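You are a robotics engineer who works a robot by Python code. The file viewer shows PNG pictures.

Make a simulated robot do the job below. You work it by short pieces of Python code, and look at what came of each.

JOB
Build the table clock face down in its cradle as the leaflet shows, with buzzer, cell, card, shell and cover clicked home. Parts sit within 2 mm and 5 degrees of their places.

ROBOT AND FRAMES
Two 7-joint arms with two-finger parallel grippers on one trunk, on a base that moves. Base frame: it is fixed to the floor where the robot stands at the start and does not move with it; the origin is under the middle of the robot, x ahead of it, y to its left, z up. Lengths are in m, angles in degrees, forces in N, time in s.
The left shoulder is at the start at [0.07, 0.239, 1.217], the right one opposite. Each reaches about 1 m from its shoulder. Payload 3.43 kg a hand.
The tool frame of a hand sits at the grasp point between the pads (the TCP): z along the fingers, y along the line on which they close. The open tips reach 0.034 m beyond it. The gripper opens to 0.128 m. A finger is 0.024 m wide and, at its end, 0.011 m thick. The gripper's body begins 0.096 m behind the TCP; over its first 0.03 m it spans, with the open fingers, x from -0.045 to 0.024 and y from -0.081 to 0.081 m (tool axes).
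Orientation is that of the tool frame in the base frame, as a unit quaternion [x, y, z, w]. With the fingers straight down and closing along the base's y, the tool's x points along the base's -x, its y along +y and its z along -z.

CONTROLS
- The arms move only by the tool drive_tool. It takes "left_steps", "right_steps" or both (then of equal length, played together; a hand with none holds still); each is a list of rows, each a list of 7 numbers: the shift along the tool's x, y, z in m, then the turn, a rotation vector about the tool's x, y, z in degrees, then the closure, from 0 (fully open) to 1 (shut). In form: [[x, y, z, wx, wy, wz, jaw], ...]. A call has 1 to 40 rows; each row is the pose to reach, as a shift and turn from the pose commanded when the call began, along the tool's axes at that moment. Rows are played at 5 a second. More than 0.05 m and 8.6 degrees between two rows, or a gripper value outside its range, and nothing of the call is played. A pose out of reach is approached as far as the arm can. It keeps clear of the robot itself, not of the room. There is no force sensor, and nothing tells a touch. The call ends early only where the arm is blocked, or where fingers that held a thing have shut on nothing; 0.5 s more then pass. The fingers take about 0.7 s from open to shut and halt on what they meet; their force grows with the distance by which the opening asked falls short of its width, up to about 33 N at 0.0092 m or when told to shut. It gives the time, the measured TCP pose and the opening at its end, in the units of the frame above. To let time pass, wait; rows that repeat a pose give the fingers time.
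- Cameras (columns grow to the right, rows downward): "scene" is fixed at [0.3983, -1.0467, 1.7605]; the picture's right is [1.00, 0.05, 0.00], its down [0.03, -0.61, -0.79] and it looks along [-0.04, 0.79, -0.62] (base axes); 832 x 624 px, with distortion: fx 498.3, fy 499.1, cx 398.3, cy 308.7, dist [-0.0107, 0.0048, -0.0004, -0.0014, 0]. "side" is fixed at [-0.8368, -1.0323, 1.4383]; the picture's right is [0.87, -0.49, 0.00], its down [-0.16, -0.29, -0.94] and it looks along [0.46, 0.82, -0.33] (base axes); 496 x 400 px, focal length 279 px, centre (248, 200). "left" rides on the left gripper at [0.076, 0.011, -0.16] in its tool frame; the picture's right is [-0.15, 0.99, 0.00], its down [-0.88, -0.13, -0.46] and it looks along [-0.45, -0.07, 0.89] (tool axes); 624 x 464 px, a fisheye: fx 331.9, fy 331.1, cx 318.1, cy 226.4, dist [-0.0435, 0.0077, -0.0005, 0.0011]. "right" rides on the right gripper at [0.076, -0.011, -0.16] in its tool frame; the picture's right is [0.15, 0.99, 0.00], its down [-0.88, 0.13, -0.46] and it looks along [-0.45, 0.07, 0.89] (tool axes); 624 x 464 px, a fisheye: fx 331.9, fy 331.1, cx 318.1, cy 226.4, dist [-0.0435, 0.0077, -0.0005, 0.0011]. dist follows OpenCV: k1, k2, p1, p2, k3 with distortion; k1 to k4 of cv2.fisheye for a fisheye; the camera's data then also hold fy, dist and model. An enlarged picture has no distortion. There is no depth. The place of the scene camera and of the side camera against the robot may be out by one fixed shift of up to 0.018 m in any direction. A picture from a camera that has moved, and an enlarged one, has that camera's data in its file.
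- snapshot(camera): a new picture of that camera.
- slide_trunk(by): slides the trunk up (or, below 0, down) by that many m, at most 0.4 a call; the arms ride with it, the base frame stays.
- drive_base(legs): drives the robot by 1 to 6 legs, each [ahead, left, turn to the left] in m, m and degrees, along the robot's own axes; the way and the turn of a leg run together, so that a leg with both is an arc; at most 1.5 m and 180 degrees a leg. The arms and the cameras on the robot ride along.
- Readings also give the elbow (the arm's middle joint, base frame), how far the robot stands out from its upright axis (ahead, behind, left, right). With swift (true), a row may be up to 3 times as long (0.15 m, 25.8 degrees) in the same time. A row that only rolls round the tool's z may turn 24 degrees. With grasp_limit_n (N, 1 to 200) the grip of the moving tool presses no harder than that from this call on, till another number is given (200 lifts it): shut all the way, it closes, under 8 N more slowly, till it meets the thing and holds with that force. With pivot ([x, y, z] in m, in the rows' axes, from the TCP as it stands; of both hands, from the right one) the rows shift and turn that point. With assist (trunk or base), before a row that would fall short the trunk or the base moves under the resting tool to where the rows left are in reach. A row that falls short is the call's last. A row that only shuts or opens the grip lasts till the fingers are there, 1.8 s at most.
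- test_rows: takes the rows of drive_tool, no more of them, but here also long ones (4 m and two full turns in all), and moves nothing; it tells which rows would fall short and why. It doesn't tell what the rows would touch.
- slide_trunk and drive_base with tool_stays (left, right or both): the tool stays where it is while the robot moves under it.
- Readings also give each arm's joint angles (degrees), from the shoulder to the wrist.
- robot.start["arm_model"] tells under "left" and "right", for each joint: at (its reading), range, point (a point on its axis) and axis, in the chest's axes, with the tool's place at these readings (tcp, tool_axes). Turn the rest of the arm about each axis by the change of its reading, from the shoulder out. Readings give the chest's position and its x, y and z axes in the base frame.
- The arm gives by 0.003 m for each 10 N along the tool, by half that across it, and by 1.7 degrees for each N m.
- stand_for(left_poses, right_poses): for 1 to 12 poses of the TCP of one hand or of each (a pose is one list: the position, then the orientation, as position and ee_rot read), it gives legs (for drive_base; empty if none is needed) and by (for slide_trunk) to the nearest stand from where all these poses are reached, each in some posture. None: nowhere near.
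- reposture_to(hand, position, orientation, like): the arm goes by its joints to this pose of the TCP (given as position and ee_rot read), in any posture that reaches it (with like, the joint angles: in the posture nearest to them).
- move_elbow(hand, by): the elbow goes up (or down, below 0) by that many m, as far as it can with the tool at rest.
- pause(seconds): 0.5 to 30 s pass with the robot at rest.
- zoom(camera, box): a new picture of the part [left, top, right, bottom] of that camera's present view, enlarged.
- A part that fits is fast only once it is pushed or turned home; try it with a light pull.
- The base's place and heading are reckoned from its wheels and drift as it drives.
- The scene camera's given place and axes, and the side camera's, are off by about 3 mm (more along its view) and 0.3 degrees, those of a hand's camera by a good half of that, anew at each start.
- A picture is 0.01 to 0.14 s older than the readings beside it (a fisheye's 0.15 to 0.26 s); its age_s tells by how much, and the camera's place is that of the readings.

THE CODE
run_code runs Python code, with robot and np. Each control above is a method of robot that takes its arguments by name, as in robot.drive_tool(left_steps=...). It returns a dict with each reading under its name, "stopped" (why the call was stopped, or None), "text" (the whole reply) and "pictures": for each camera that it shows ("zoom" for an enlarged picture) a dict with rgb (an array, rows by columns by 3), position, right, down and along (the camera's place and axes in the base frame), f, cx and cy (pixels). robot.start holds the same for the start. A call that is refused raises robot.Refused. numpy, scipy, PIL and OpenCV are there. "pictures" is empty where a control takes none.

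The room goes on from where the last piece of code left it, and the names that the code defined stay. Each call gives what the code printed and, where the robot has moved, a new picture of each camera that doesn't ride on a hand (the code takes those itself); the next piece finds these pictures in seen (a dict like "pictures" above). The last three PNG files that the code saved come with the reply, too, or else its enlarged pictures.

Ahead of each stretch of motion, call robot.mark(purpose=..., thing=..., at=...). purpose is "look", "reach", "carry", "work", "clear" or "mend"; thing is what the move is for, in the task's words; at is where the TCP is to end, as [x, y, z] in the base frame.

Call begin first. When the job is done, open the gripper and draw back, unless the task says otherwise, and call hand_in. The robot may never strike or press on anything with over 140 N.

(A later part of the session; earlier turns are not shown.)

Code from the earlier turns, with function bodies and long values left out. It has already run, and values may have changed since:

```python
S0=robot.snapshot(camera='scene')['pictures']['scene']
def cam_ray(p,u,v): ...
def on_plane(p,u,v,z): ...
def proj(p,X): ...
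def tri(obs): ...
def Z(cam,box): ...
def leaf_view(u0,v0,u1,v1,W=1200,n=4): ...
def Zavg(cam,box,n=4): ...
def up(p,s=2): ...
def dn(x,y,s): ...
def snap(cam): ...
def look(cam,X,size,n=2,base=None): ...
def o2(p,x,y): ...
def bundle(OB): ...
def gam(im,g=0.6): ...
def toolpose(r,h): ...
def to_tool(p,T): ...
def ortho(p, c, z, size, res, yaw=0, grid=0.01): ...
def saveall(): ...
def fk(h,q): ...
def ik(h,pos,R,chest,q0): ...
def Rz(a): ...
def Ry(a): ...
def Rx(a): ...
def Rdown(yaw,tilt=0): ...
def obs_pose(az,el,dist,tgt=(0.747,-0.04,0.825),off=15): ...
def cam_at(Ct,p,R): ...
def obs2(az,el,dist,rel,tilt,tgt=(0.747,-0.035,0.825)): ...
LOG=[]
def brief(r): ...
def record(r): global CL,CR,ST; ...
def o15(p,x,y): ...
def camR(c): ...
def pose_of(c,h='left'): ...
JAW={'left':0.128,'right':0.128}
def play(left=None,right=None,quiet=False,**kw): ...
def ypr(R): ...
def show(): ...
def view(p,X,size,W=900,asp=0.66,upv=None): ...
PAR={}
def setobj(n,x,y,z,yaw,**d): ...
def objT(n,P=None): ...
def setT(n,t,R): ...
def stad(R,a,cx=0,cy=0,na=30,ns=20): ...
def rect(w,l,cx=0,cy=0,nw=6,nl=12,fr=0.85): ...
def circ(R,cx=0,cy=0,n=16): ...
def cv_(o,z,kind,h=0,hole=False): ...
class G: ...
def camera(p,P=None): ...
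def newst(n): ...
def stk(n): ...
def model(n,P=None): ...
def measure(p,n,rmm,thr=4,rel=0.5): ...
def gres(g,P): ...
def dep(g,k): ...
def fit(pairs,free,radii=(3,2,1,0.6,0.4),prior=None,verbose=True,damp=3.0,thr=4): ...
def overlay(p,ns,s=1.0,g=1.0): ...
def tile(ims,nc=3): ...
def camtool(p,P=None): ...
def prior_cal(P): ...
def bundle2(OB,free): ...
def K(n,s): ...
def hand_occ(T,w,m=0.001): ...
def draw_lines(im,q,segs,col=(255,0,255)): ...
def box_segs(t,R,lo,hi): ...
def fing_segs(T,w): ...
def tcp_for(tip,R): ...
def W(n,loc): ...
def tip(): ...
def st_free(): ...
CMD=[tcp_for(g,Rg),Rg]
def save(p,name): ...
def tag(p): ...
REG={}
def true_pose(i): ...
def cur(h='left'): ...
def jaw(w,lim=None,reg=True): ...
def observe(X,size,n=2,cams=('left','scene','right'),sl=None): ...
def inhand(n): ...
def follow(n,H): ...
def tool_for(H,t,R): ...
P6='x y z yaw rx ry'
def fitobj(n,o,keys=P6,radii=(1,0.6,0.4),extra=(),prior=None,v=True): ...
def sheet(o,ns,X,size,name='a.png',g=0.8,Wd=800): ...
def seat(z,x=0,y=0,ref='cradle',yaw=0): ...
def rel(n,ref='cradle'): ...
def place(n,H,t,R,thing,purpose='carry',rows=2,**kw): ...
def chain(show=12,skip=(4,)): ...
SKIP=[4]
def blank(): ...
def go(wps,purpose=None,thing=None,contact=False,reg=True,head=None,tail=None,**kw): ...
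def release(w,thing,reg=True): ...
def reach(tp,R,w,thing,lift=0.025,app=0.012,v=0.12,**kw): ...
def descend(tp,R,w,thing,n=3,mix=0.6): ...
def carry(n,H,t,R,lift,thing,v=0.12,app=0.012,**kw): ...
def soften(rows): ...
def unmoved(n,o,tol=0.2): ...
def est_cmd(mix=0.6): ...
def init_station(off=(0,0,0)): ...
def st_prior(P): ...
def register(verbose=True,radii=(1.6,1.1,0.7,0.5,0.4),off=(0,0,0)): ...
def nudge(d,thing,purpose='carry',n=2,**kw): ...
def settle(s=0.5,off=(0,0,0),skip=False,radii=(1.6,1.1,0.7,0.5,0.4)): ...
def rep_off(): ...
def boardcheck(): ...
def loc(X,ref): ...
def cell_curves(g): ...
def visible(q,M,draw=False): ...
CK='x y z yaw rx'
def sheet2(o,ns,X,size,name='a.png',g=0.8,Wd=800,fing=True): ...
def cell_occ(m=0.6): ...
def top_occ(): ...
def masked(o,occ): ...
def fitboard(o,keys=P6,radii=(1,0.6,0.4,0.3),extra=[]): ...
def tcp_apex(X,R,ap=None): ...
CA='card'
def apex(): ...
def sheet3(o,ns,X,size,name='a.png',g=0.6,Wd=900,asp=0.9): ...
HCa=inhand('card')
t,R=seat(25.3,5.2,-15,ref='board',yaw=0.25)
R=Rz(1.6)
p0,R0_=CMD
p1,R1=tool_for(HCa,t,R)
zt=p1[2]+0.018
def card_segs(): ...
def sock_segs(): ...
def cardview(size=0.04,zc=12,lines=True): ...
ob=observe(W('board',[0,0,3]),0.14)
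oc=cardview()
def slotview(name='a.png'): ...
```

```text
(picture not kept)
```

```python
def steps(ds,thing,purpose):
    Rc=objT('cradle')[1]; p0,R0_=CMD; P=[p0+Rc@np.array(d,float)/1e3 for d in ds]
    robot.mark(purpose=purpose,thing=thing,at=[round(float(x),4) for x in P[-1]])
    rows=[[float(x) for x in (p-p0)@R0_]+[0,0,0,float(np.clip(1-JAW['left']/0.128,0,1))] for p in P]
    r=play(rows,quiet=True); CMD[:]=[P[-1],R0_]; LOG[-1][0]['aim']=tuple(CMD); SKIP.append(len(LOG)); print('t',r['time'],'w',r['left_gripper_width']); return r
def err(): return tip()-CMD[0]-CMD[1]@[0,0,.034]
e0=err()
steps([[0.8,-0.2,0],[0.8,-0.2,-1.0],[0.8,-0.2,-2.9]],CA,'carry')
settle(off=e0); SKIP.append(len(LOG)); follow('card',HCa)
ob=observe(W('board',[0,0,3]),0.14); om=fitboard(ob,'x y z yaw'); rel('card','board')
oc=cardview(); slotview('b.png')
```

```text
t 134.8 w 0.0102
t 135.3 w 0.0102
true tip [ 0.7414 -0.0528  0.8478] ypr [-178.04   41.8    -1.37] | true-reported [ 1.82  0.62 -0.18] [ 0.1  -0.15 -0.19] | true-aim [ 0.21 -0.21 -1.05] [-0.1   0.01  0.06]
board x 744.80(0.06), y -37.71(0.05), z 822.88(0.05), yaw 1.74(0.09) | left n42 0.05 scene n40 0.08 right n32 0.11
board in cradle [ 0.35 -0.38 15.04] yaw,ry,rx [-0.38  0.   -0.  ]
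card in board [  5.73 -15.03  21.46] yaw,ry,rx [-0.08  0.01 -0.1 ]
at 135 s; pictures: scene, side, a.png, b.png
```

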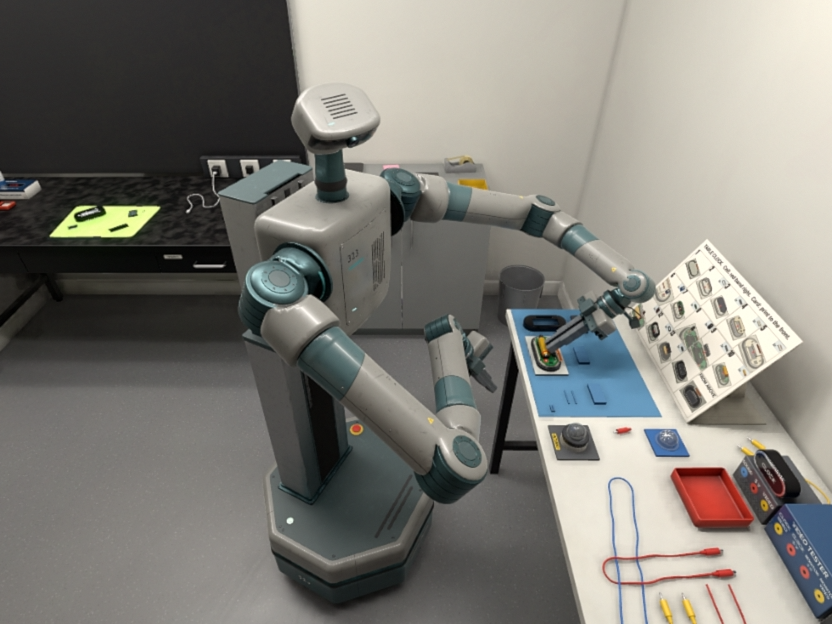

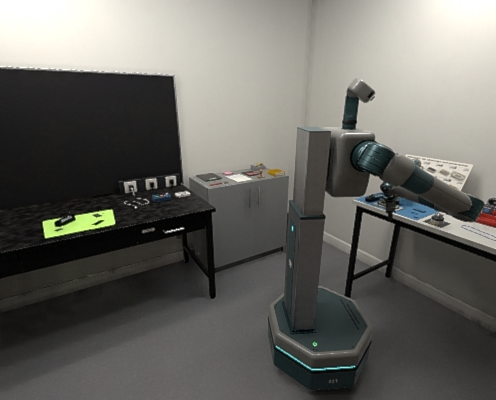

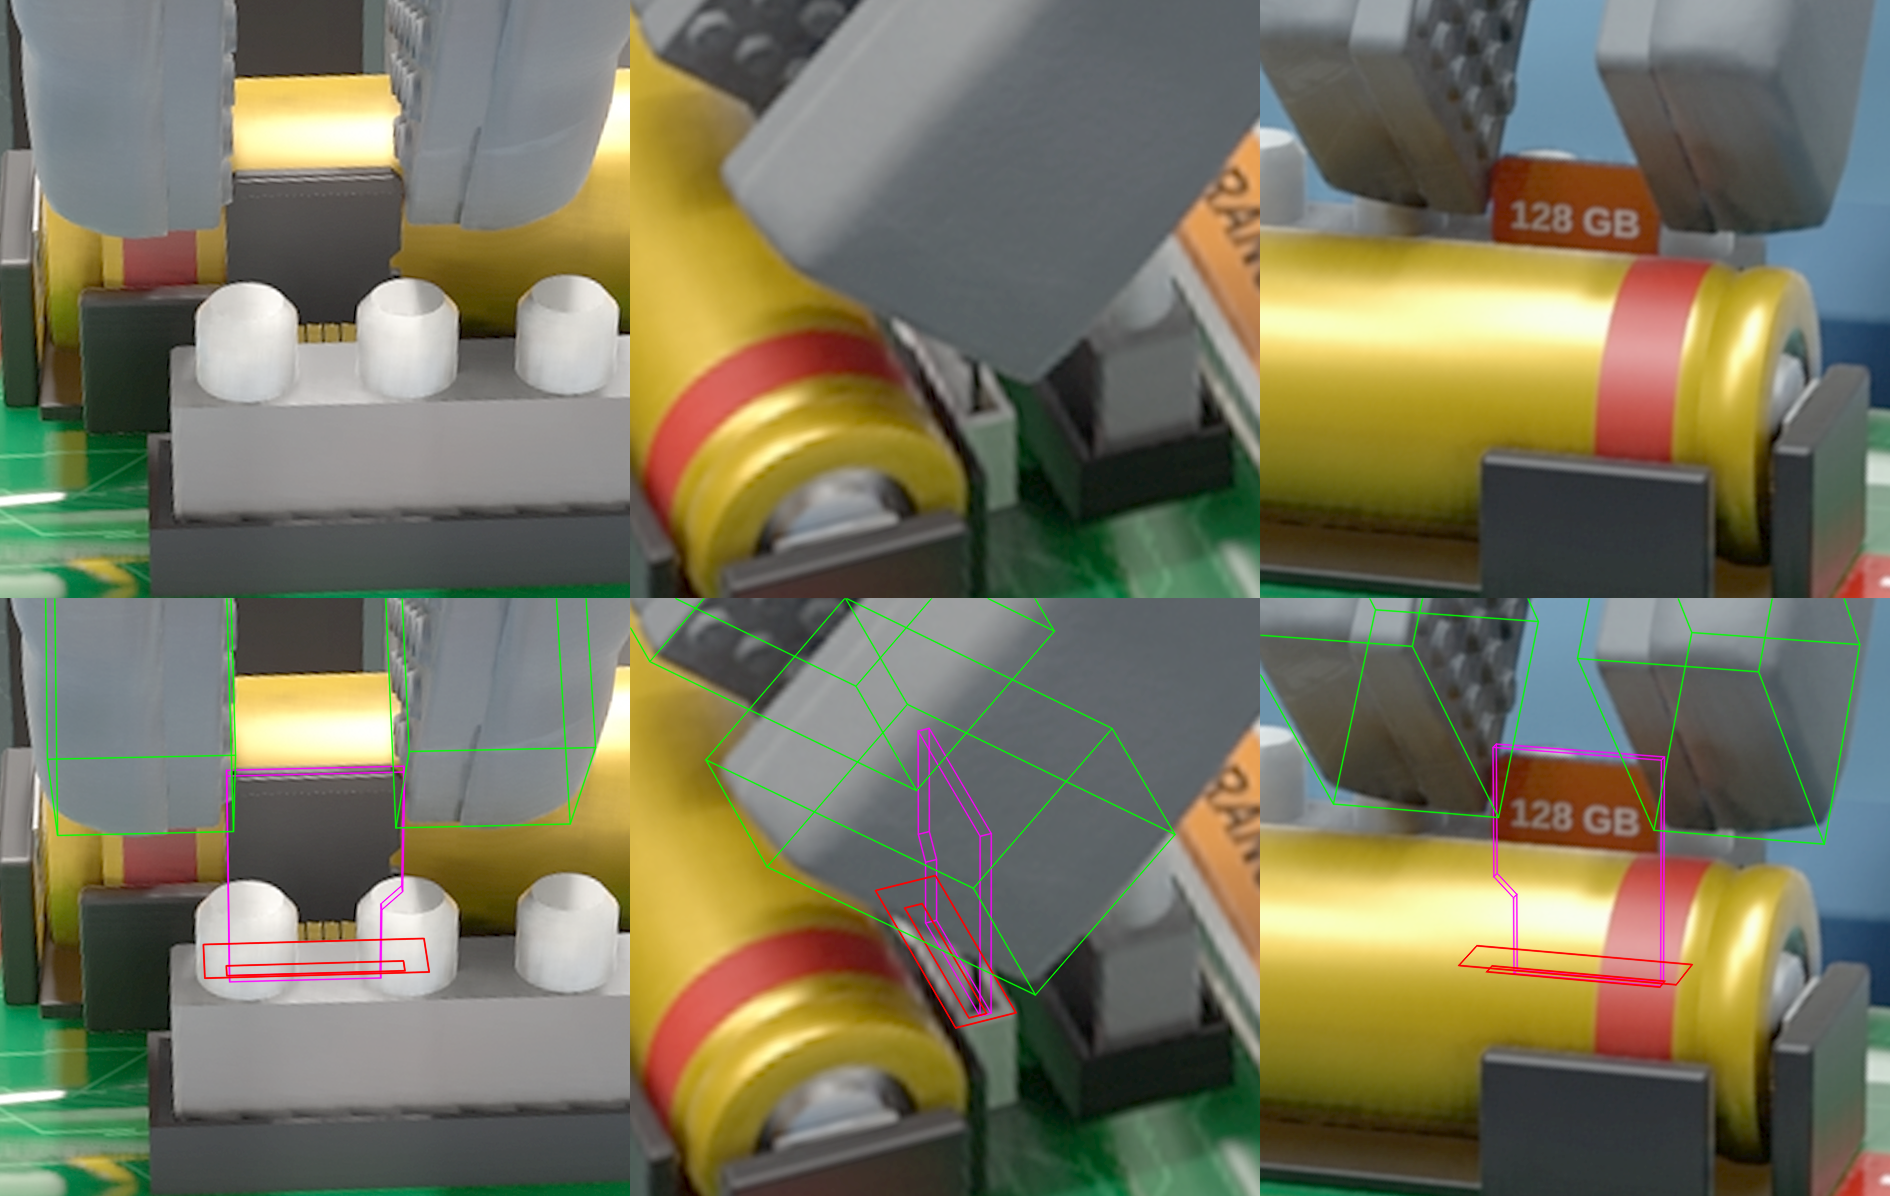

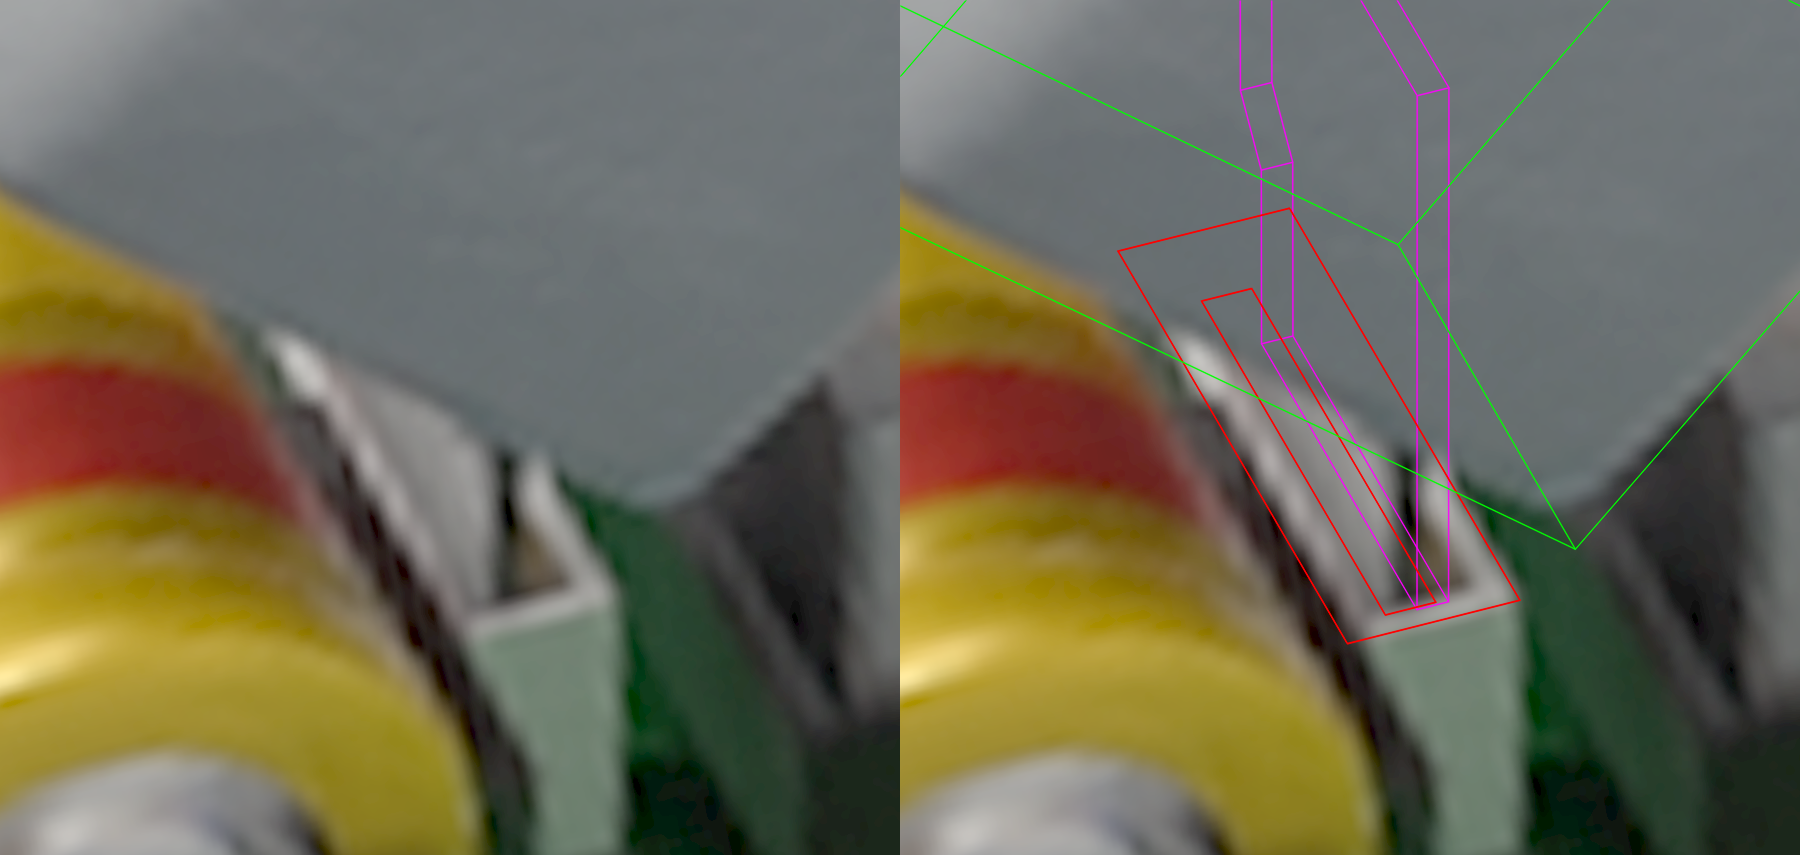

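```python
e0=err()
steps([[-0.25,0,-1.2],[-0.25,0,-3.2],[-0.25,0,-5.2]],CA,'carry')
settle(off=e0); SKIP.append(len(LOG)); follow('card',HCa)
ob=observe(W('board',[0,0,3]),0.14); om=fitboard(ob,'x y z yaw'); rel('card','board'); print('apex',loc(apex(),'board'))
oc=cardview(); slotview('b.png')
```

```text
t 136.3 w 0.0102
t 136.8 w 0.0102
true tip [ 0.7409 -0.0522  0.8425] ypr [-178.04   42.     -1.24] | true-reported [ 0.07  0.6  -1.19] [ 0.1  -0.07 -0.18] | true-aim [-0.08  0.35 -1.18] [0.03 0.21 0.06]
board x 744.76(0.06), y -37.42(0.06), z 822.60(0.05), yaw 1.97(0.09) | left n39 0.10 scene n39 0.09 right n36 0.13
board in cradle [ 0.32 -0.09 14.76] yaw,ry,rx [-0.15  0.   -0.  ]
card in board [  5.17 -14.76  16.37] yaw,ry,rx [-0.3   0.21  0.04]
apex [  4.6449 -14.7645  12.3837]
at 137 s; pictures: scene, side, a.png, b.png
```

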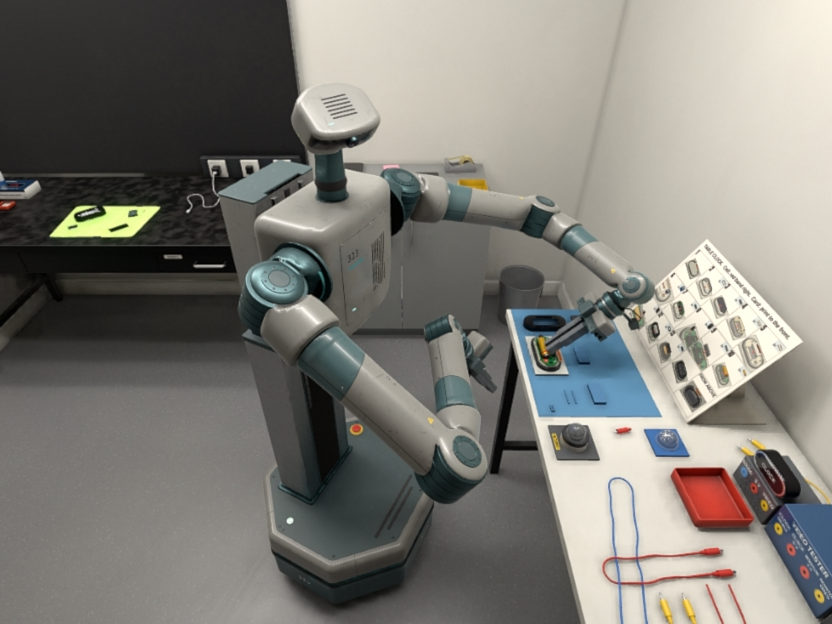

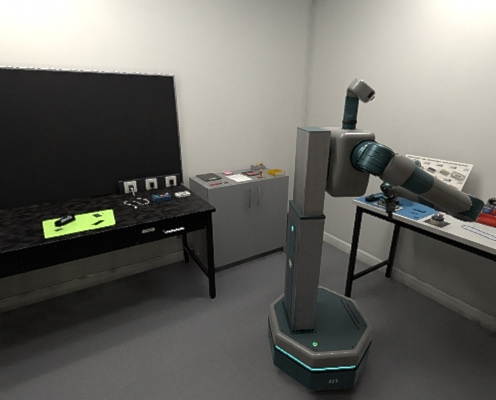

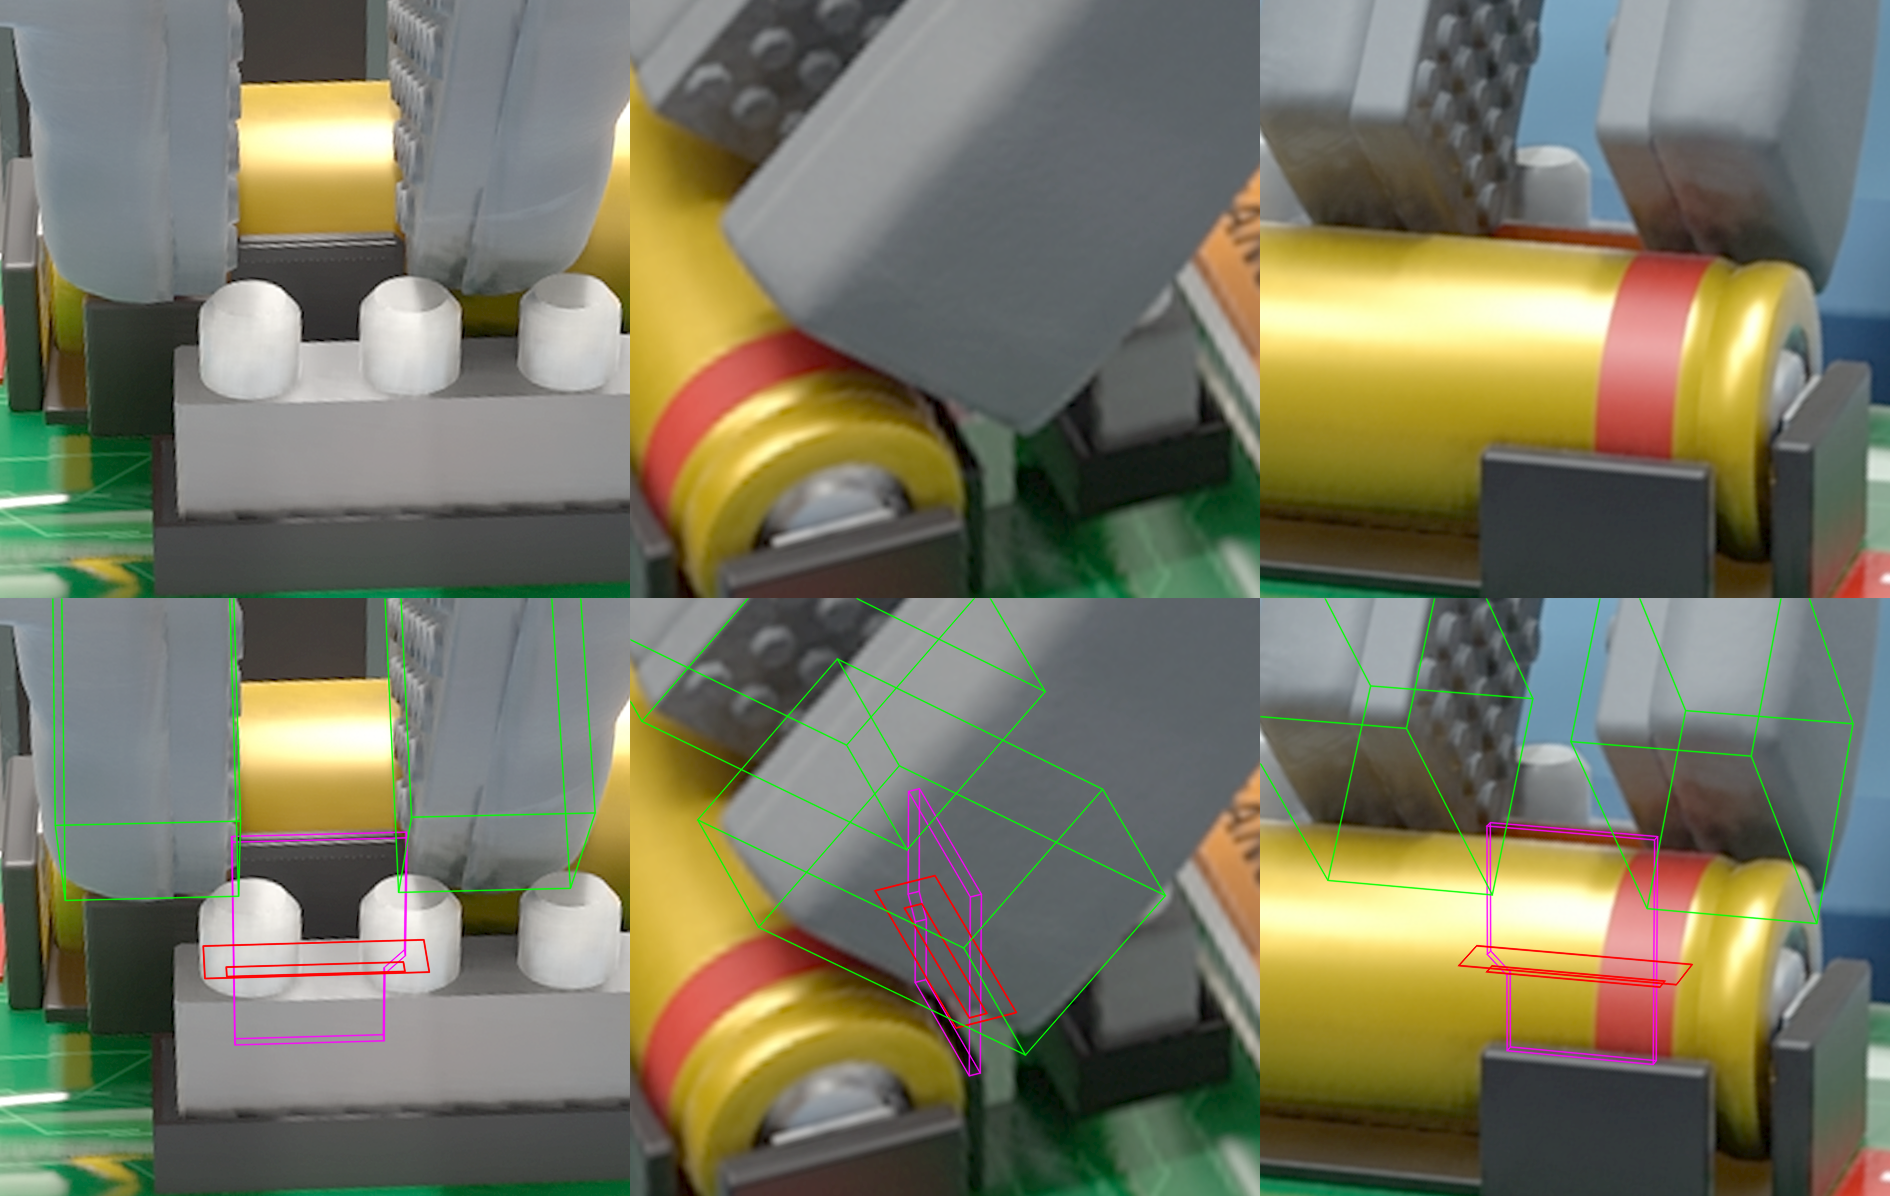

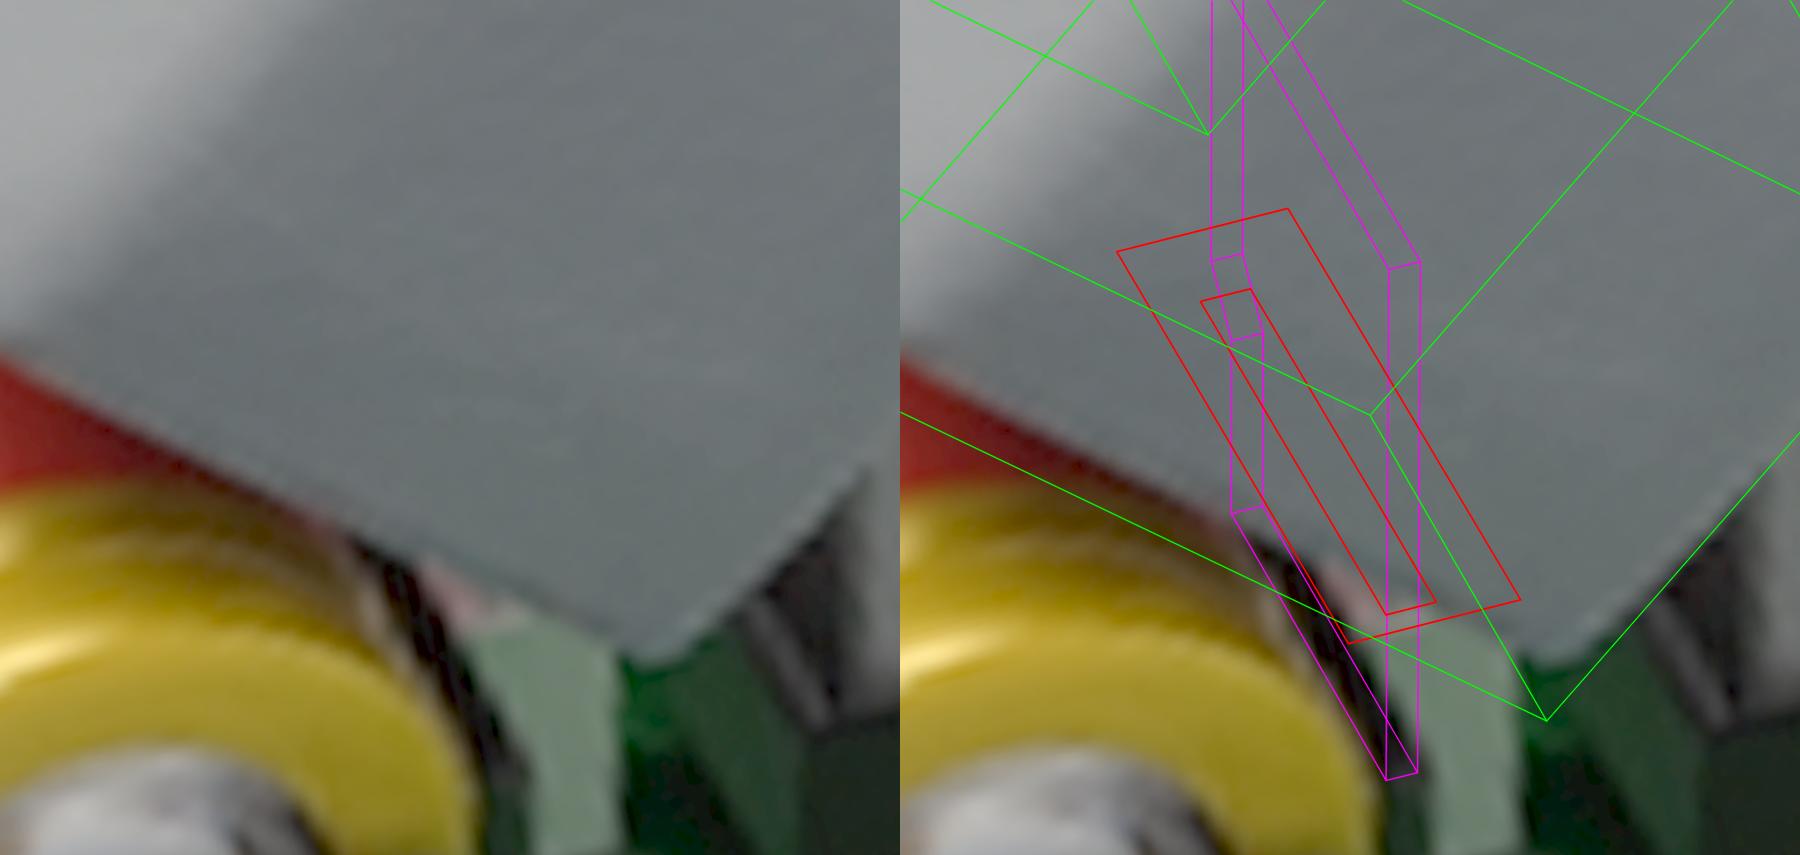

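```python
e0=err(); ocA=oc
steps([[-0.05,0,-1.2],[-0.2,0,-2.6]],CA,'work')
settle(off=e0+np.array([0.3,0,1.0])/1e3); SKIP.append(len(LOG)); follow('card',HCa)
ob=observe(W('board',[0,0,3]),0.14); fitobj('cell',ob,CK); om=fitboard(ob,'x y z yaw'); rel('card','board'); print('apex',loc(apex(),'board'))
oc=cardview(0.03); save(np.zeros((8,8,3),np.uint8),'b.png')
```

```text
t 137.6 w 0.0102
t 138.1 w 0.0102
true tip [ 0.7407 -0.0521  0.8405] ypr [-178.04   41.89   -1.25] | true-reported [ 0.22 -1.49 -2.34] [ 0.25 -0.14 -0.19] | true-aim [-0.09  0.46 -0.54] [0.01 0.11 0.06]
cell x 735.63(0.07), y -37.91(0.07), z 833.04(0.05), yaw 1.58(0.16), rx -0.36(0.11) | left n47 0.43 scene n39 0.04 right n57 0.06
board x 744.61(0.06), y -37.40(0.05), z 822.67(0.05), yaw 1.76(0.09) | left n42 0.05 scene n38 0.08 right n34 0.10
board in cradle [ 0.17 -0.07 14.83] yaw,ry,rx [-0.36  0.   -0.  ]
card in board [  5.18 -14.65  14.36] yaw,ry,rx [-0.1   0.1   0.02]
apex [  5.5132 -14.9938  11.0723]
at 138 s; pictures: scene, side, a.png, b.png
```

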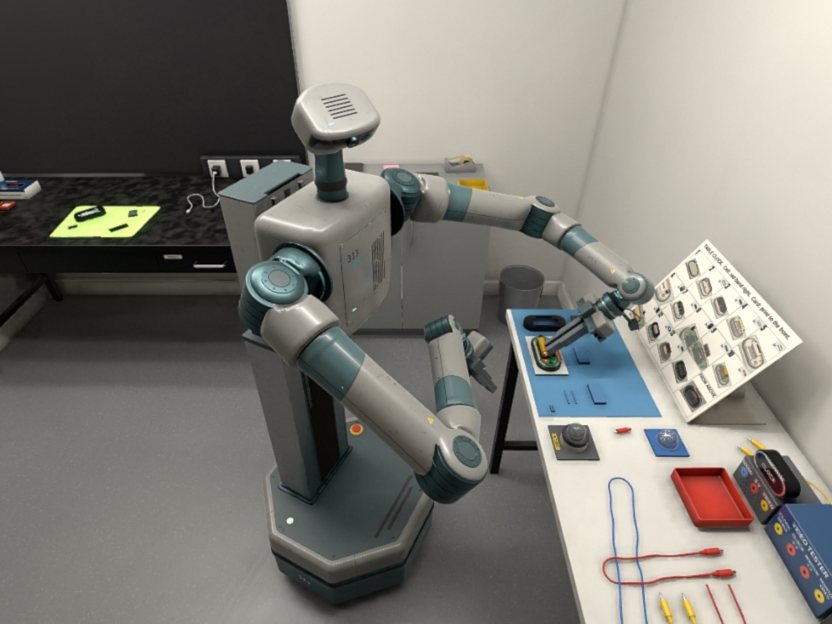

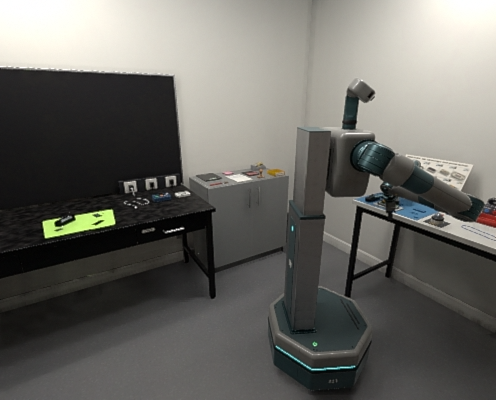

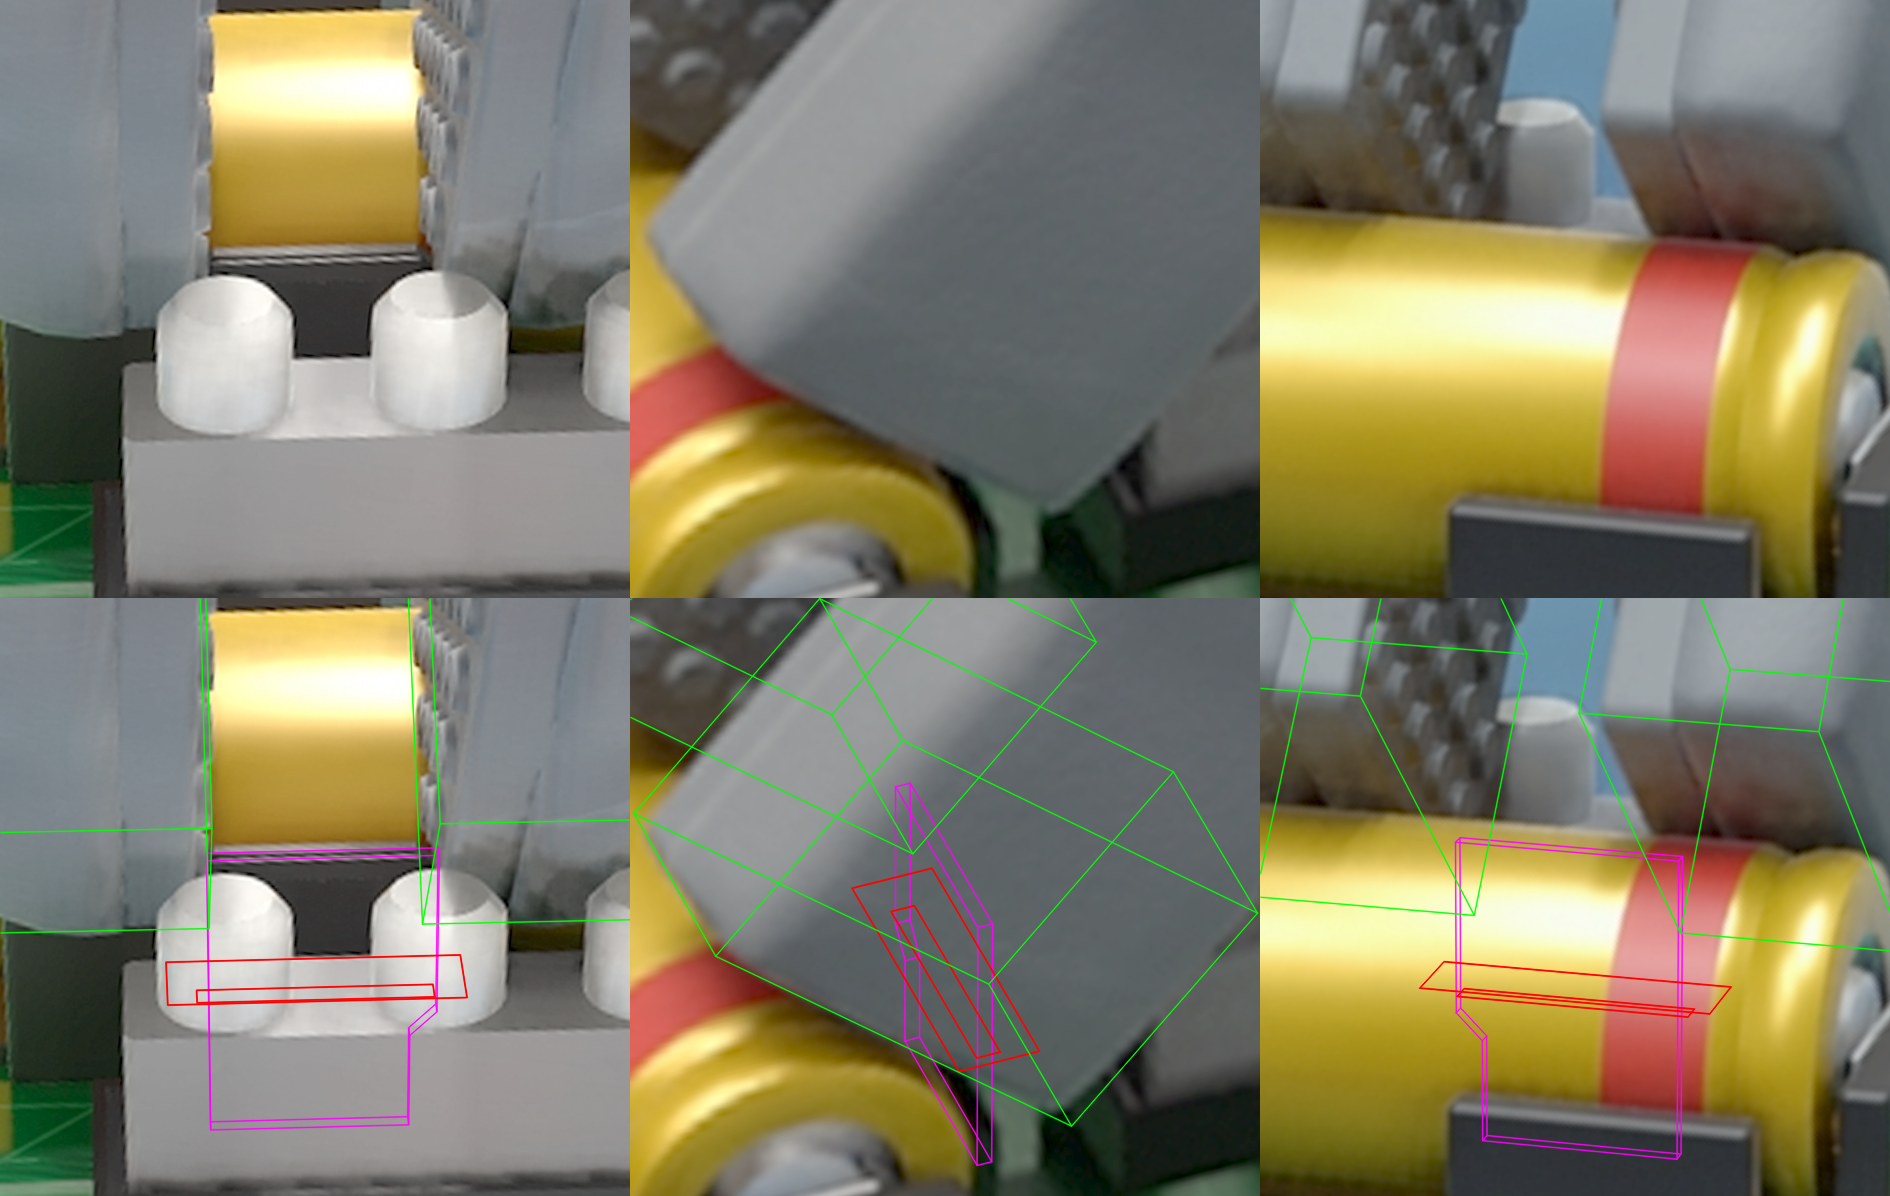

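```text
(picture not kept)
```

```python
def remeasure(off):
    register(False,(1.1,0.7,0.5,0.4),off=off); follow('card',HCa)
    ob=observe(W('board',[0,0,3]),0.14); om=fitboard(ob,P6); setT('cell',*seat(10.3,-9,0,ref='board')); PAR['cell.ry']=0; fitobj('cell',ob,CK); rel('cell','board'); follow('card',HCa); rel('card','board'); print('apex',loc(apex(),'board'),'err',err()*1e3)
remeasure(err())
oc=cardview(0.03)
```

```text
true tip [ 0.7416 -0.0525  0.8413] ypr [-177.89   41.93   -1.54] | true-reported [ 1.16 -1.83 -1.54] [ 0.06 -0.1  -0.08] | true-aim [0.86 0.12 0.26] [-0.17  0.15  0.17]
board x 744.55(0.07), y -37.45(0.05), z 822.78(0.05), yaw 1.78(0.09), rx 0.01(0.06), ry -0.41(0.19) | left n42 0.05 scene n38 0.08 right n33 0.06
board in cradle [ 0.11 -0.11 14.94] yaw,ry,rx [-0.34 -0.41 -0.  ]
cell x 735.57(0.07), y -37.91(0.06), z 833.14(0.05), yaw 1.76(0.15), rx -0.22(0.11) | left n49 0.43 scene n39 0.04 right n56 0.06
cell in board [-8.92 -0.18 10.43] yaw,ry,rx [-0.01  0.42 -0.21]
card in board [  6.27 -14.97  15.  ] yaw,ry,rx [-0.    0.56 -0.16]
apex [  5.6747 -14.9775  10.9529] err [0.8535 0.121  0.2568]
at 138 s; pictures: a.png
```

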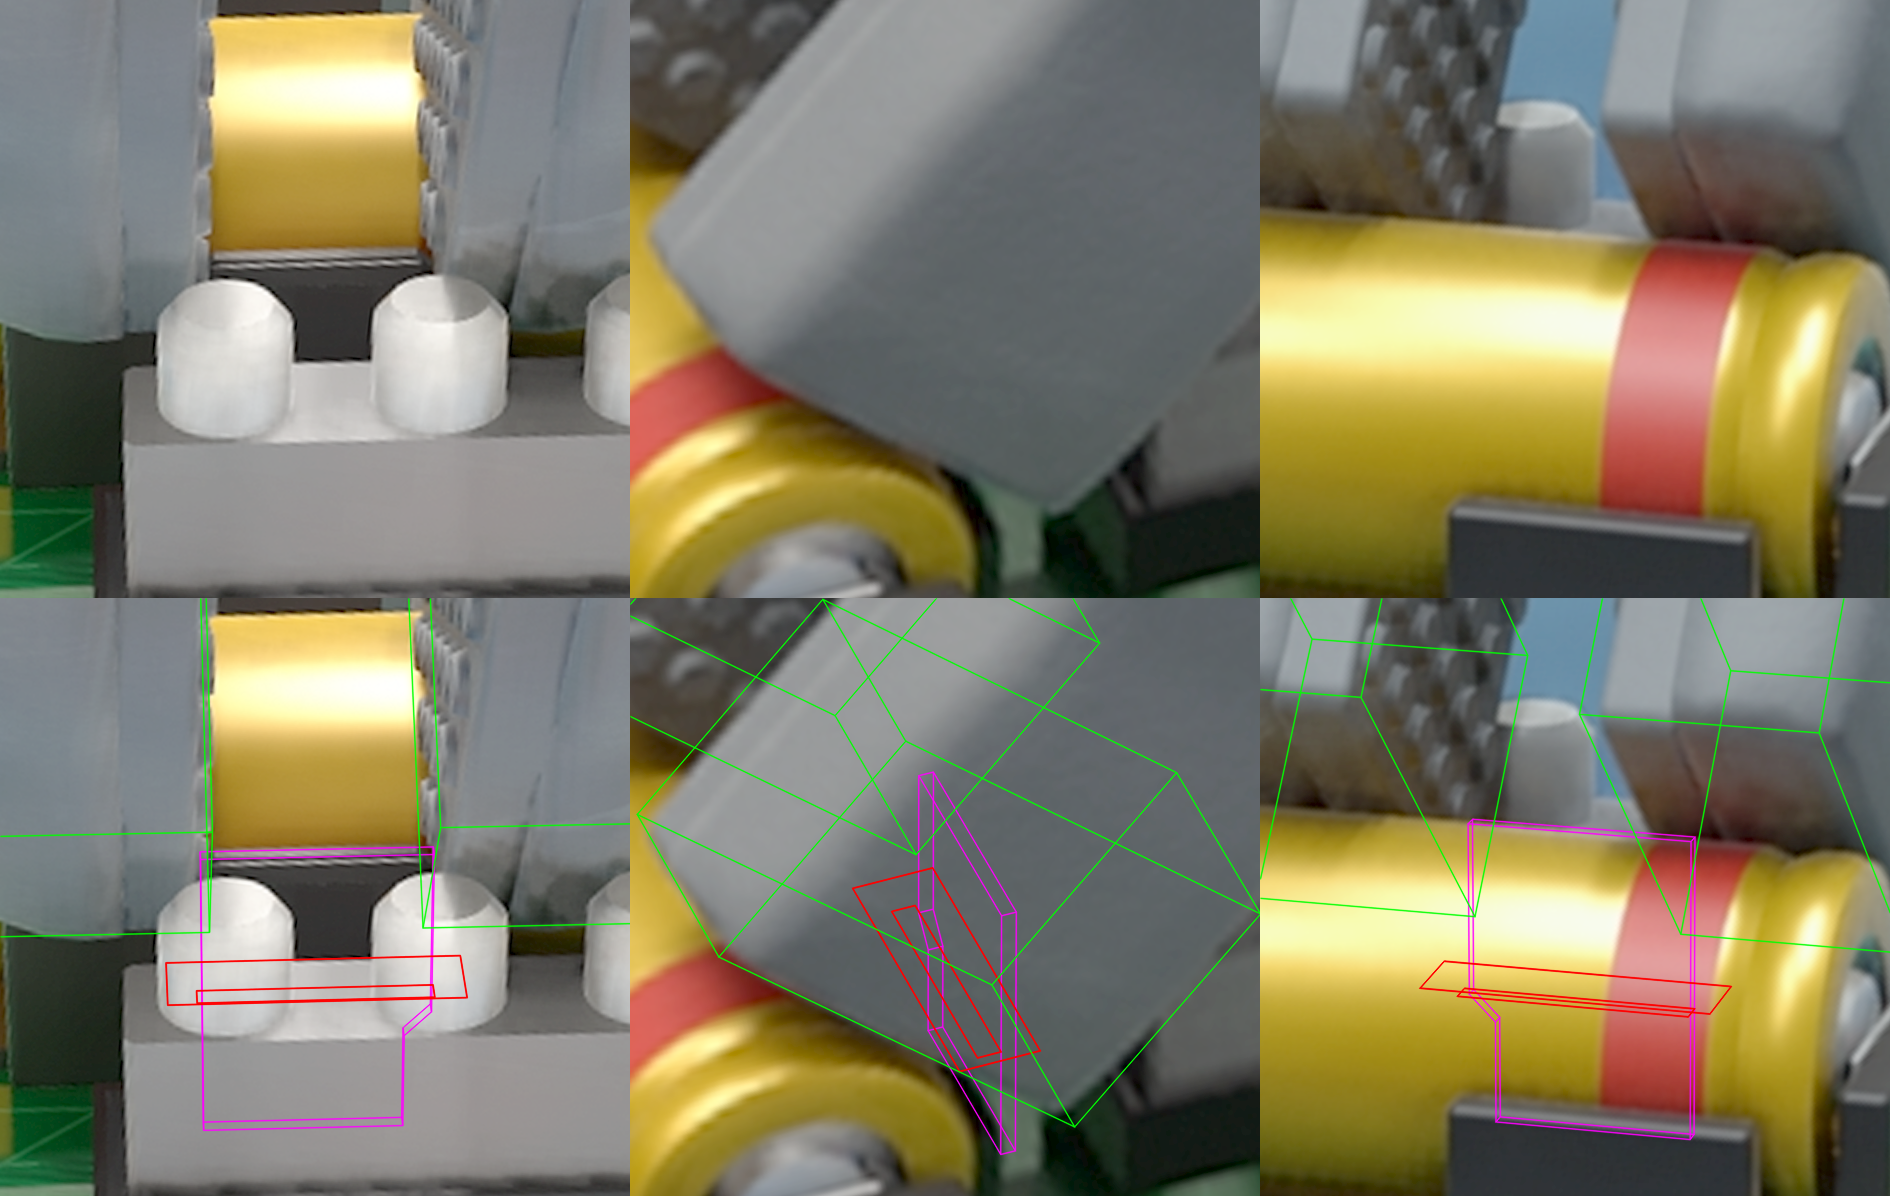

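```python
ocB=oc
steps([[0.15,0,1.3],[0.3,0,2.9]],CA,'work')
settle(off=np.array([0.2,0.2,-1.2])/1e3,radii=(1.3,1.0,0.7,0.5,0.4)); SKIP.append(len(LOG)); follow('card',HCa)
PAR['board.z']+=0.6
ob=observe(W('board',[0,0,3]),0.14); om=fitboard(ob,P6,radii=(1.6,1.2,0.8,0.5,0.4)); follow('card',HCa); rel('card','board'); print('apex',loc(apex(),'board'),err()*1e3)
oc=cardview(0.03)
sheet2(om,['board'],W('board',[0,0,3]),0.13,name='b.png',fing=False,g=0.6)
```

```text
t 138.9 w 0.0102
t 139.5 w 0.0102
true tip [ 0.7419 -0.052   0.843 ] ypr [-177.94   41.9    -1.48] | true-reported [ 1.63 -0.2   0.06] [-0.01  0.01 -0.01] | true-aim [ 0.76  0.53 -0.97] [-0.15  0.12  0.14]
board x 744.96(0.07), y -37.05(0.05), z 824.02(0.04), yaw 1.91(0.09), rx -0.52(0.06), ry -2.58(0.19) | left n46 0.04 scene n30 0.04 right n30 0.05
board in cradle [ 0.53  0.27 16.17] yaw,ry,rx [-0.21 -2.56 -0.62]
card in board [  6.62 -15.12  15.04] yaw,ry,rx [-0.19  2.69  0.46]
apex [  5.8712 -15.0782  11.0205] [ 0.766   0.5337 -0.9729]
at 140 s; pictures: scene, side, a.png, b.png
```

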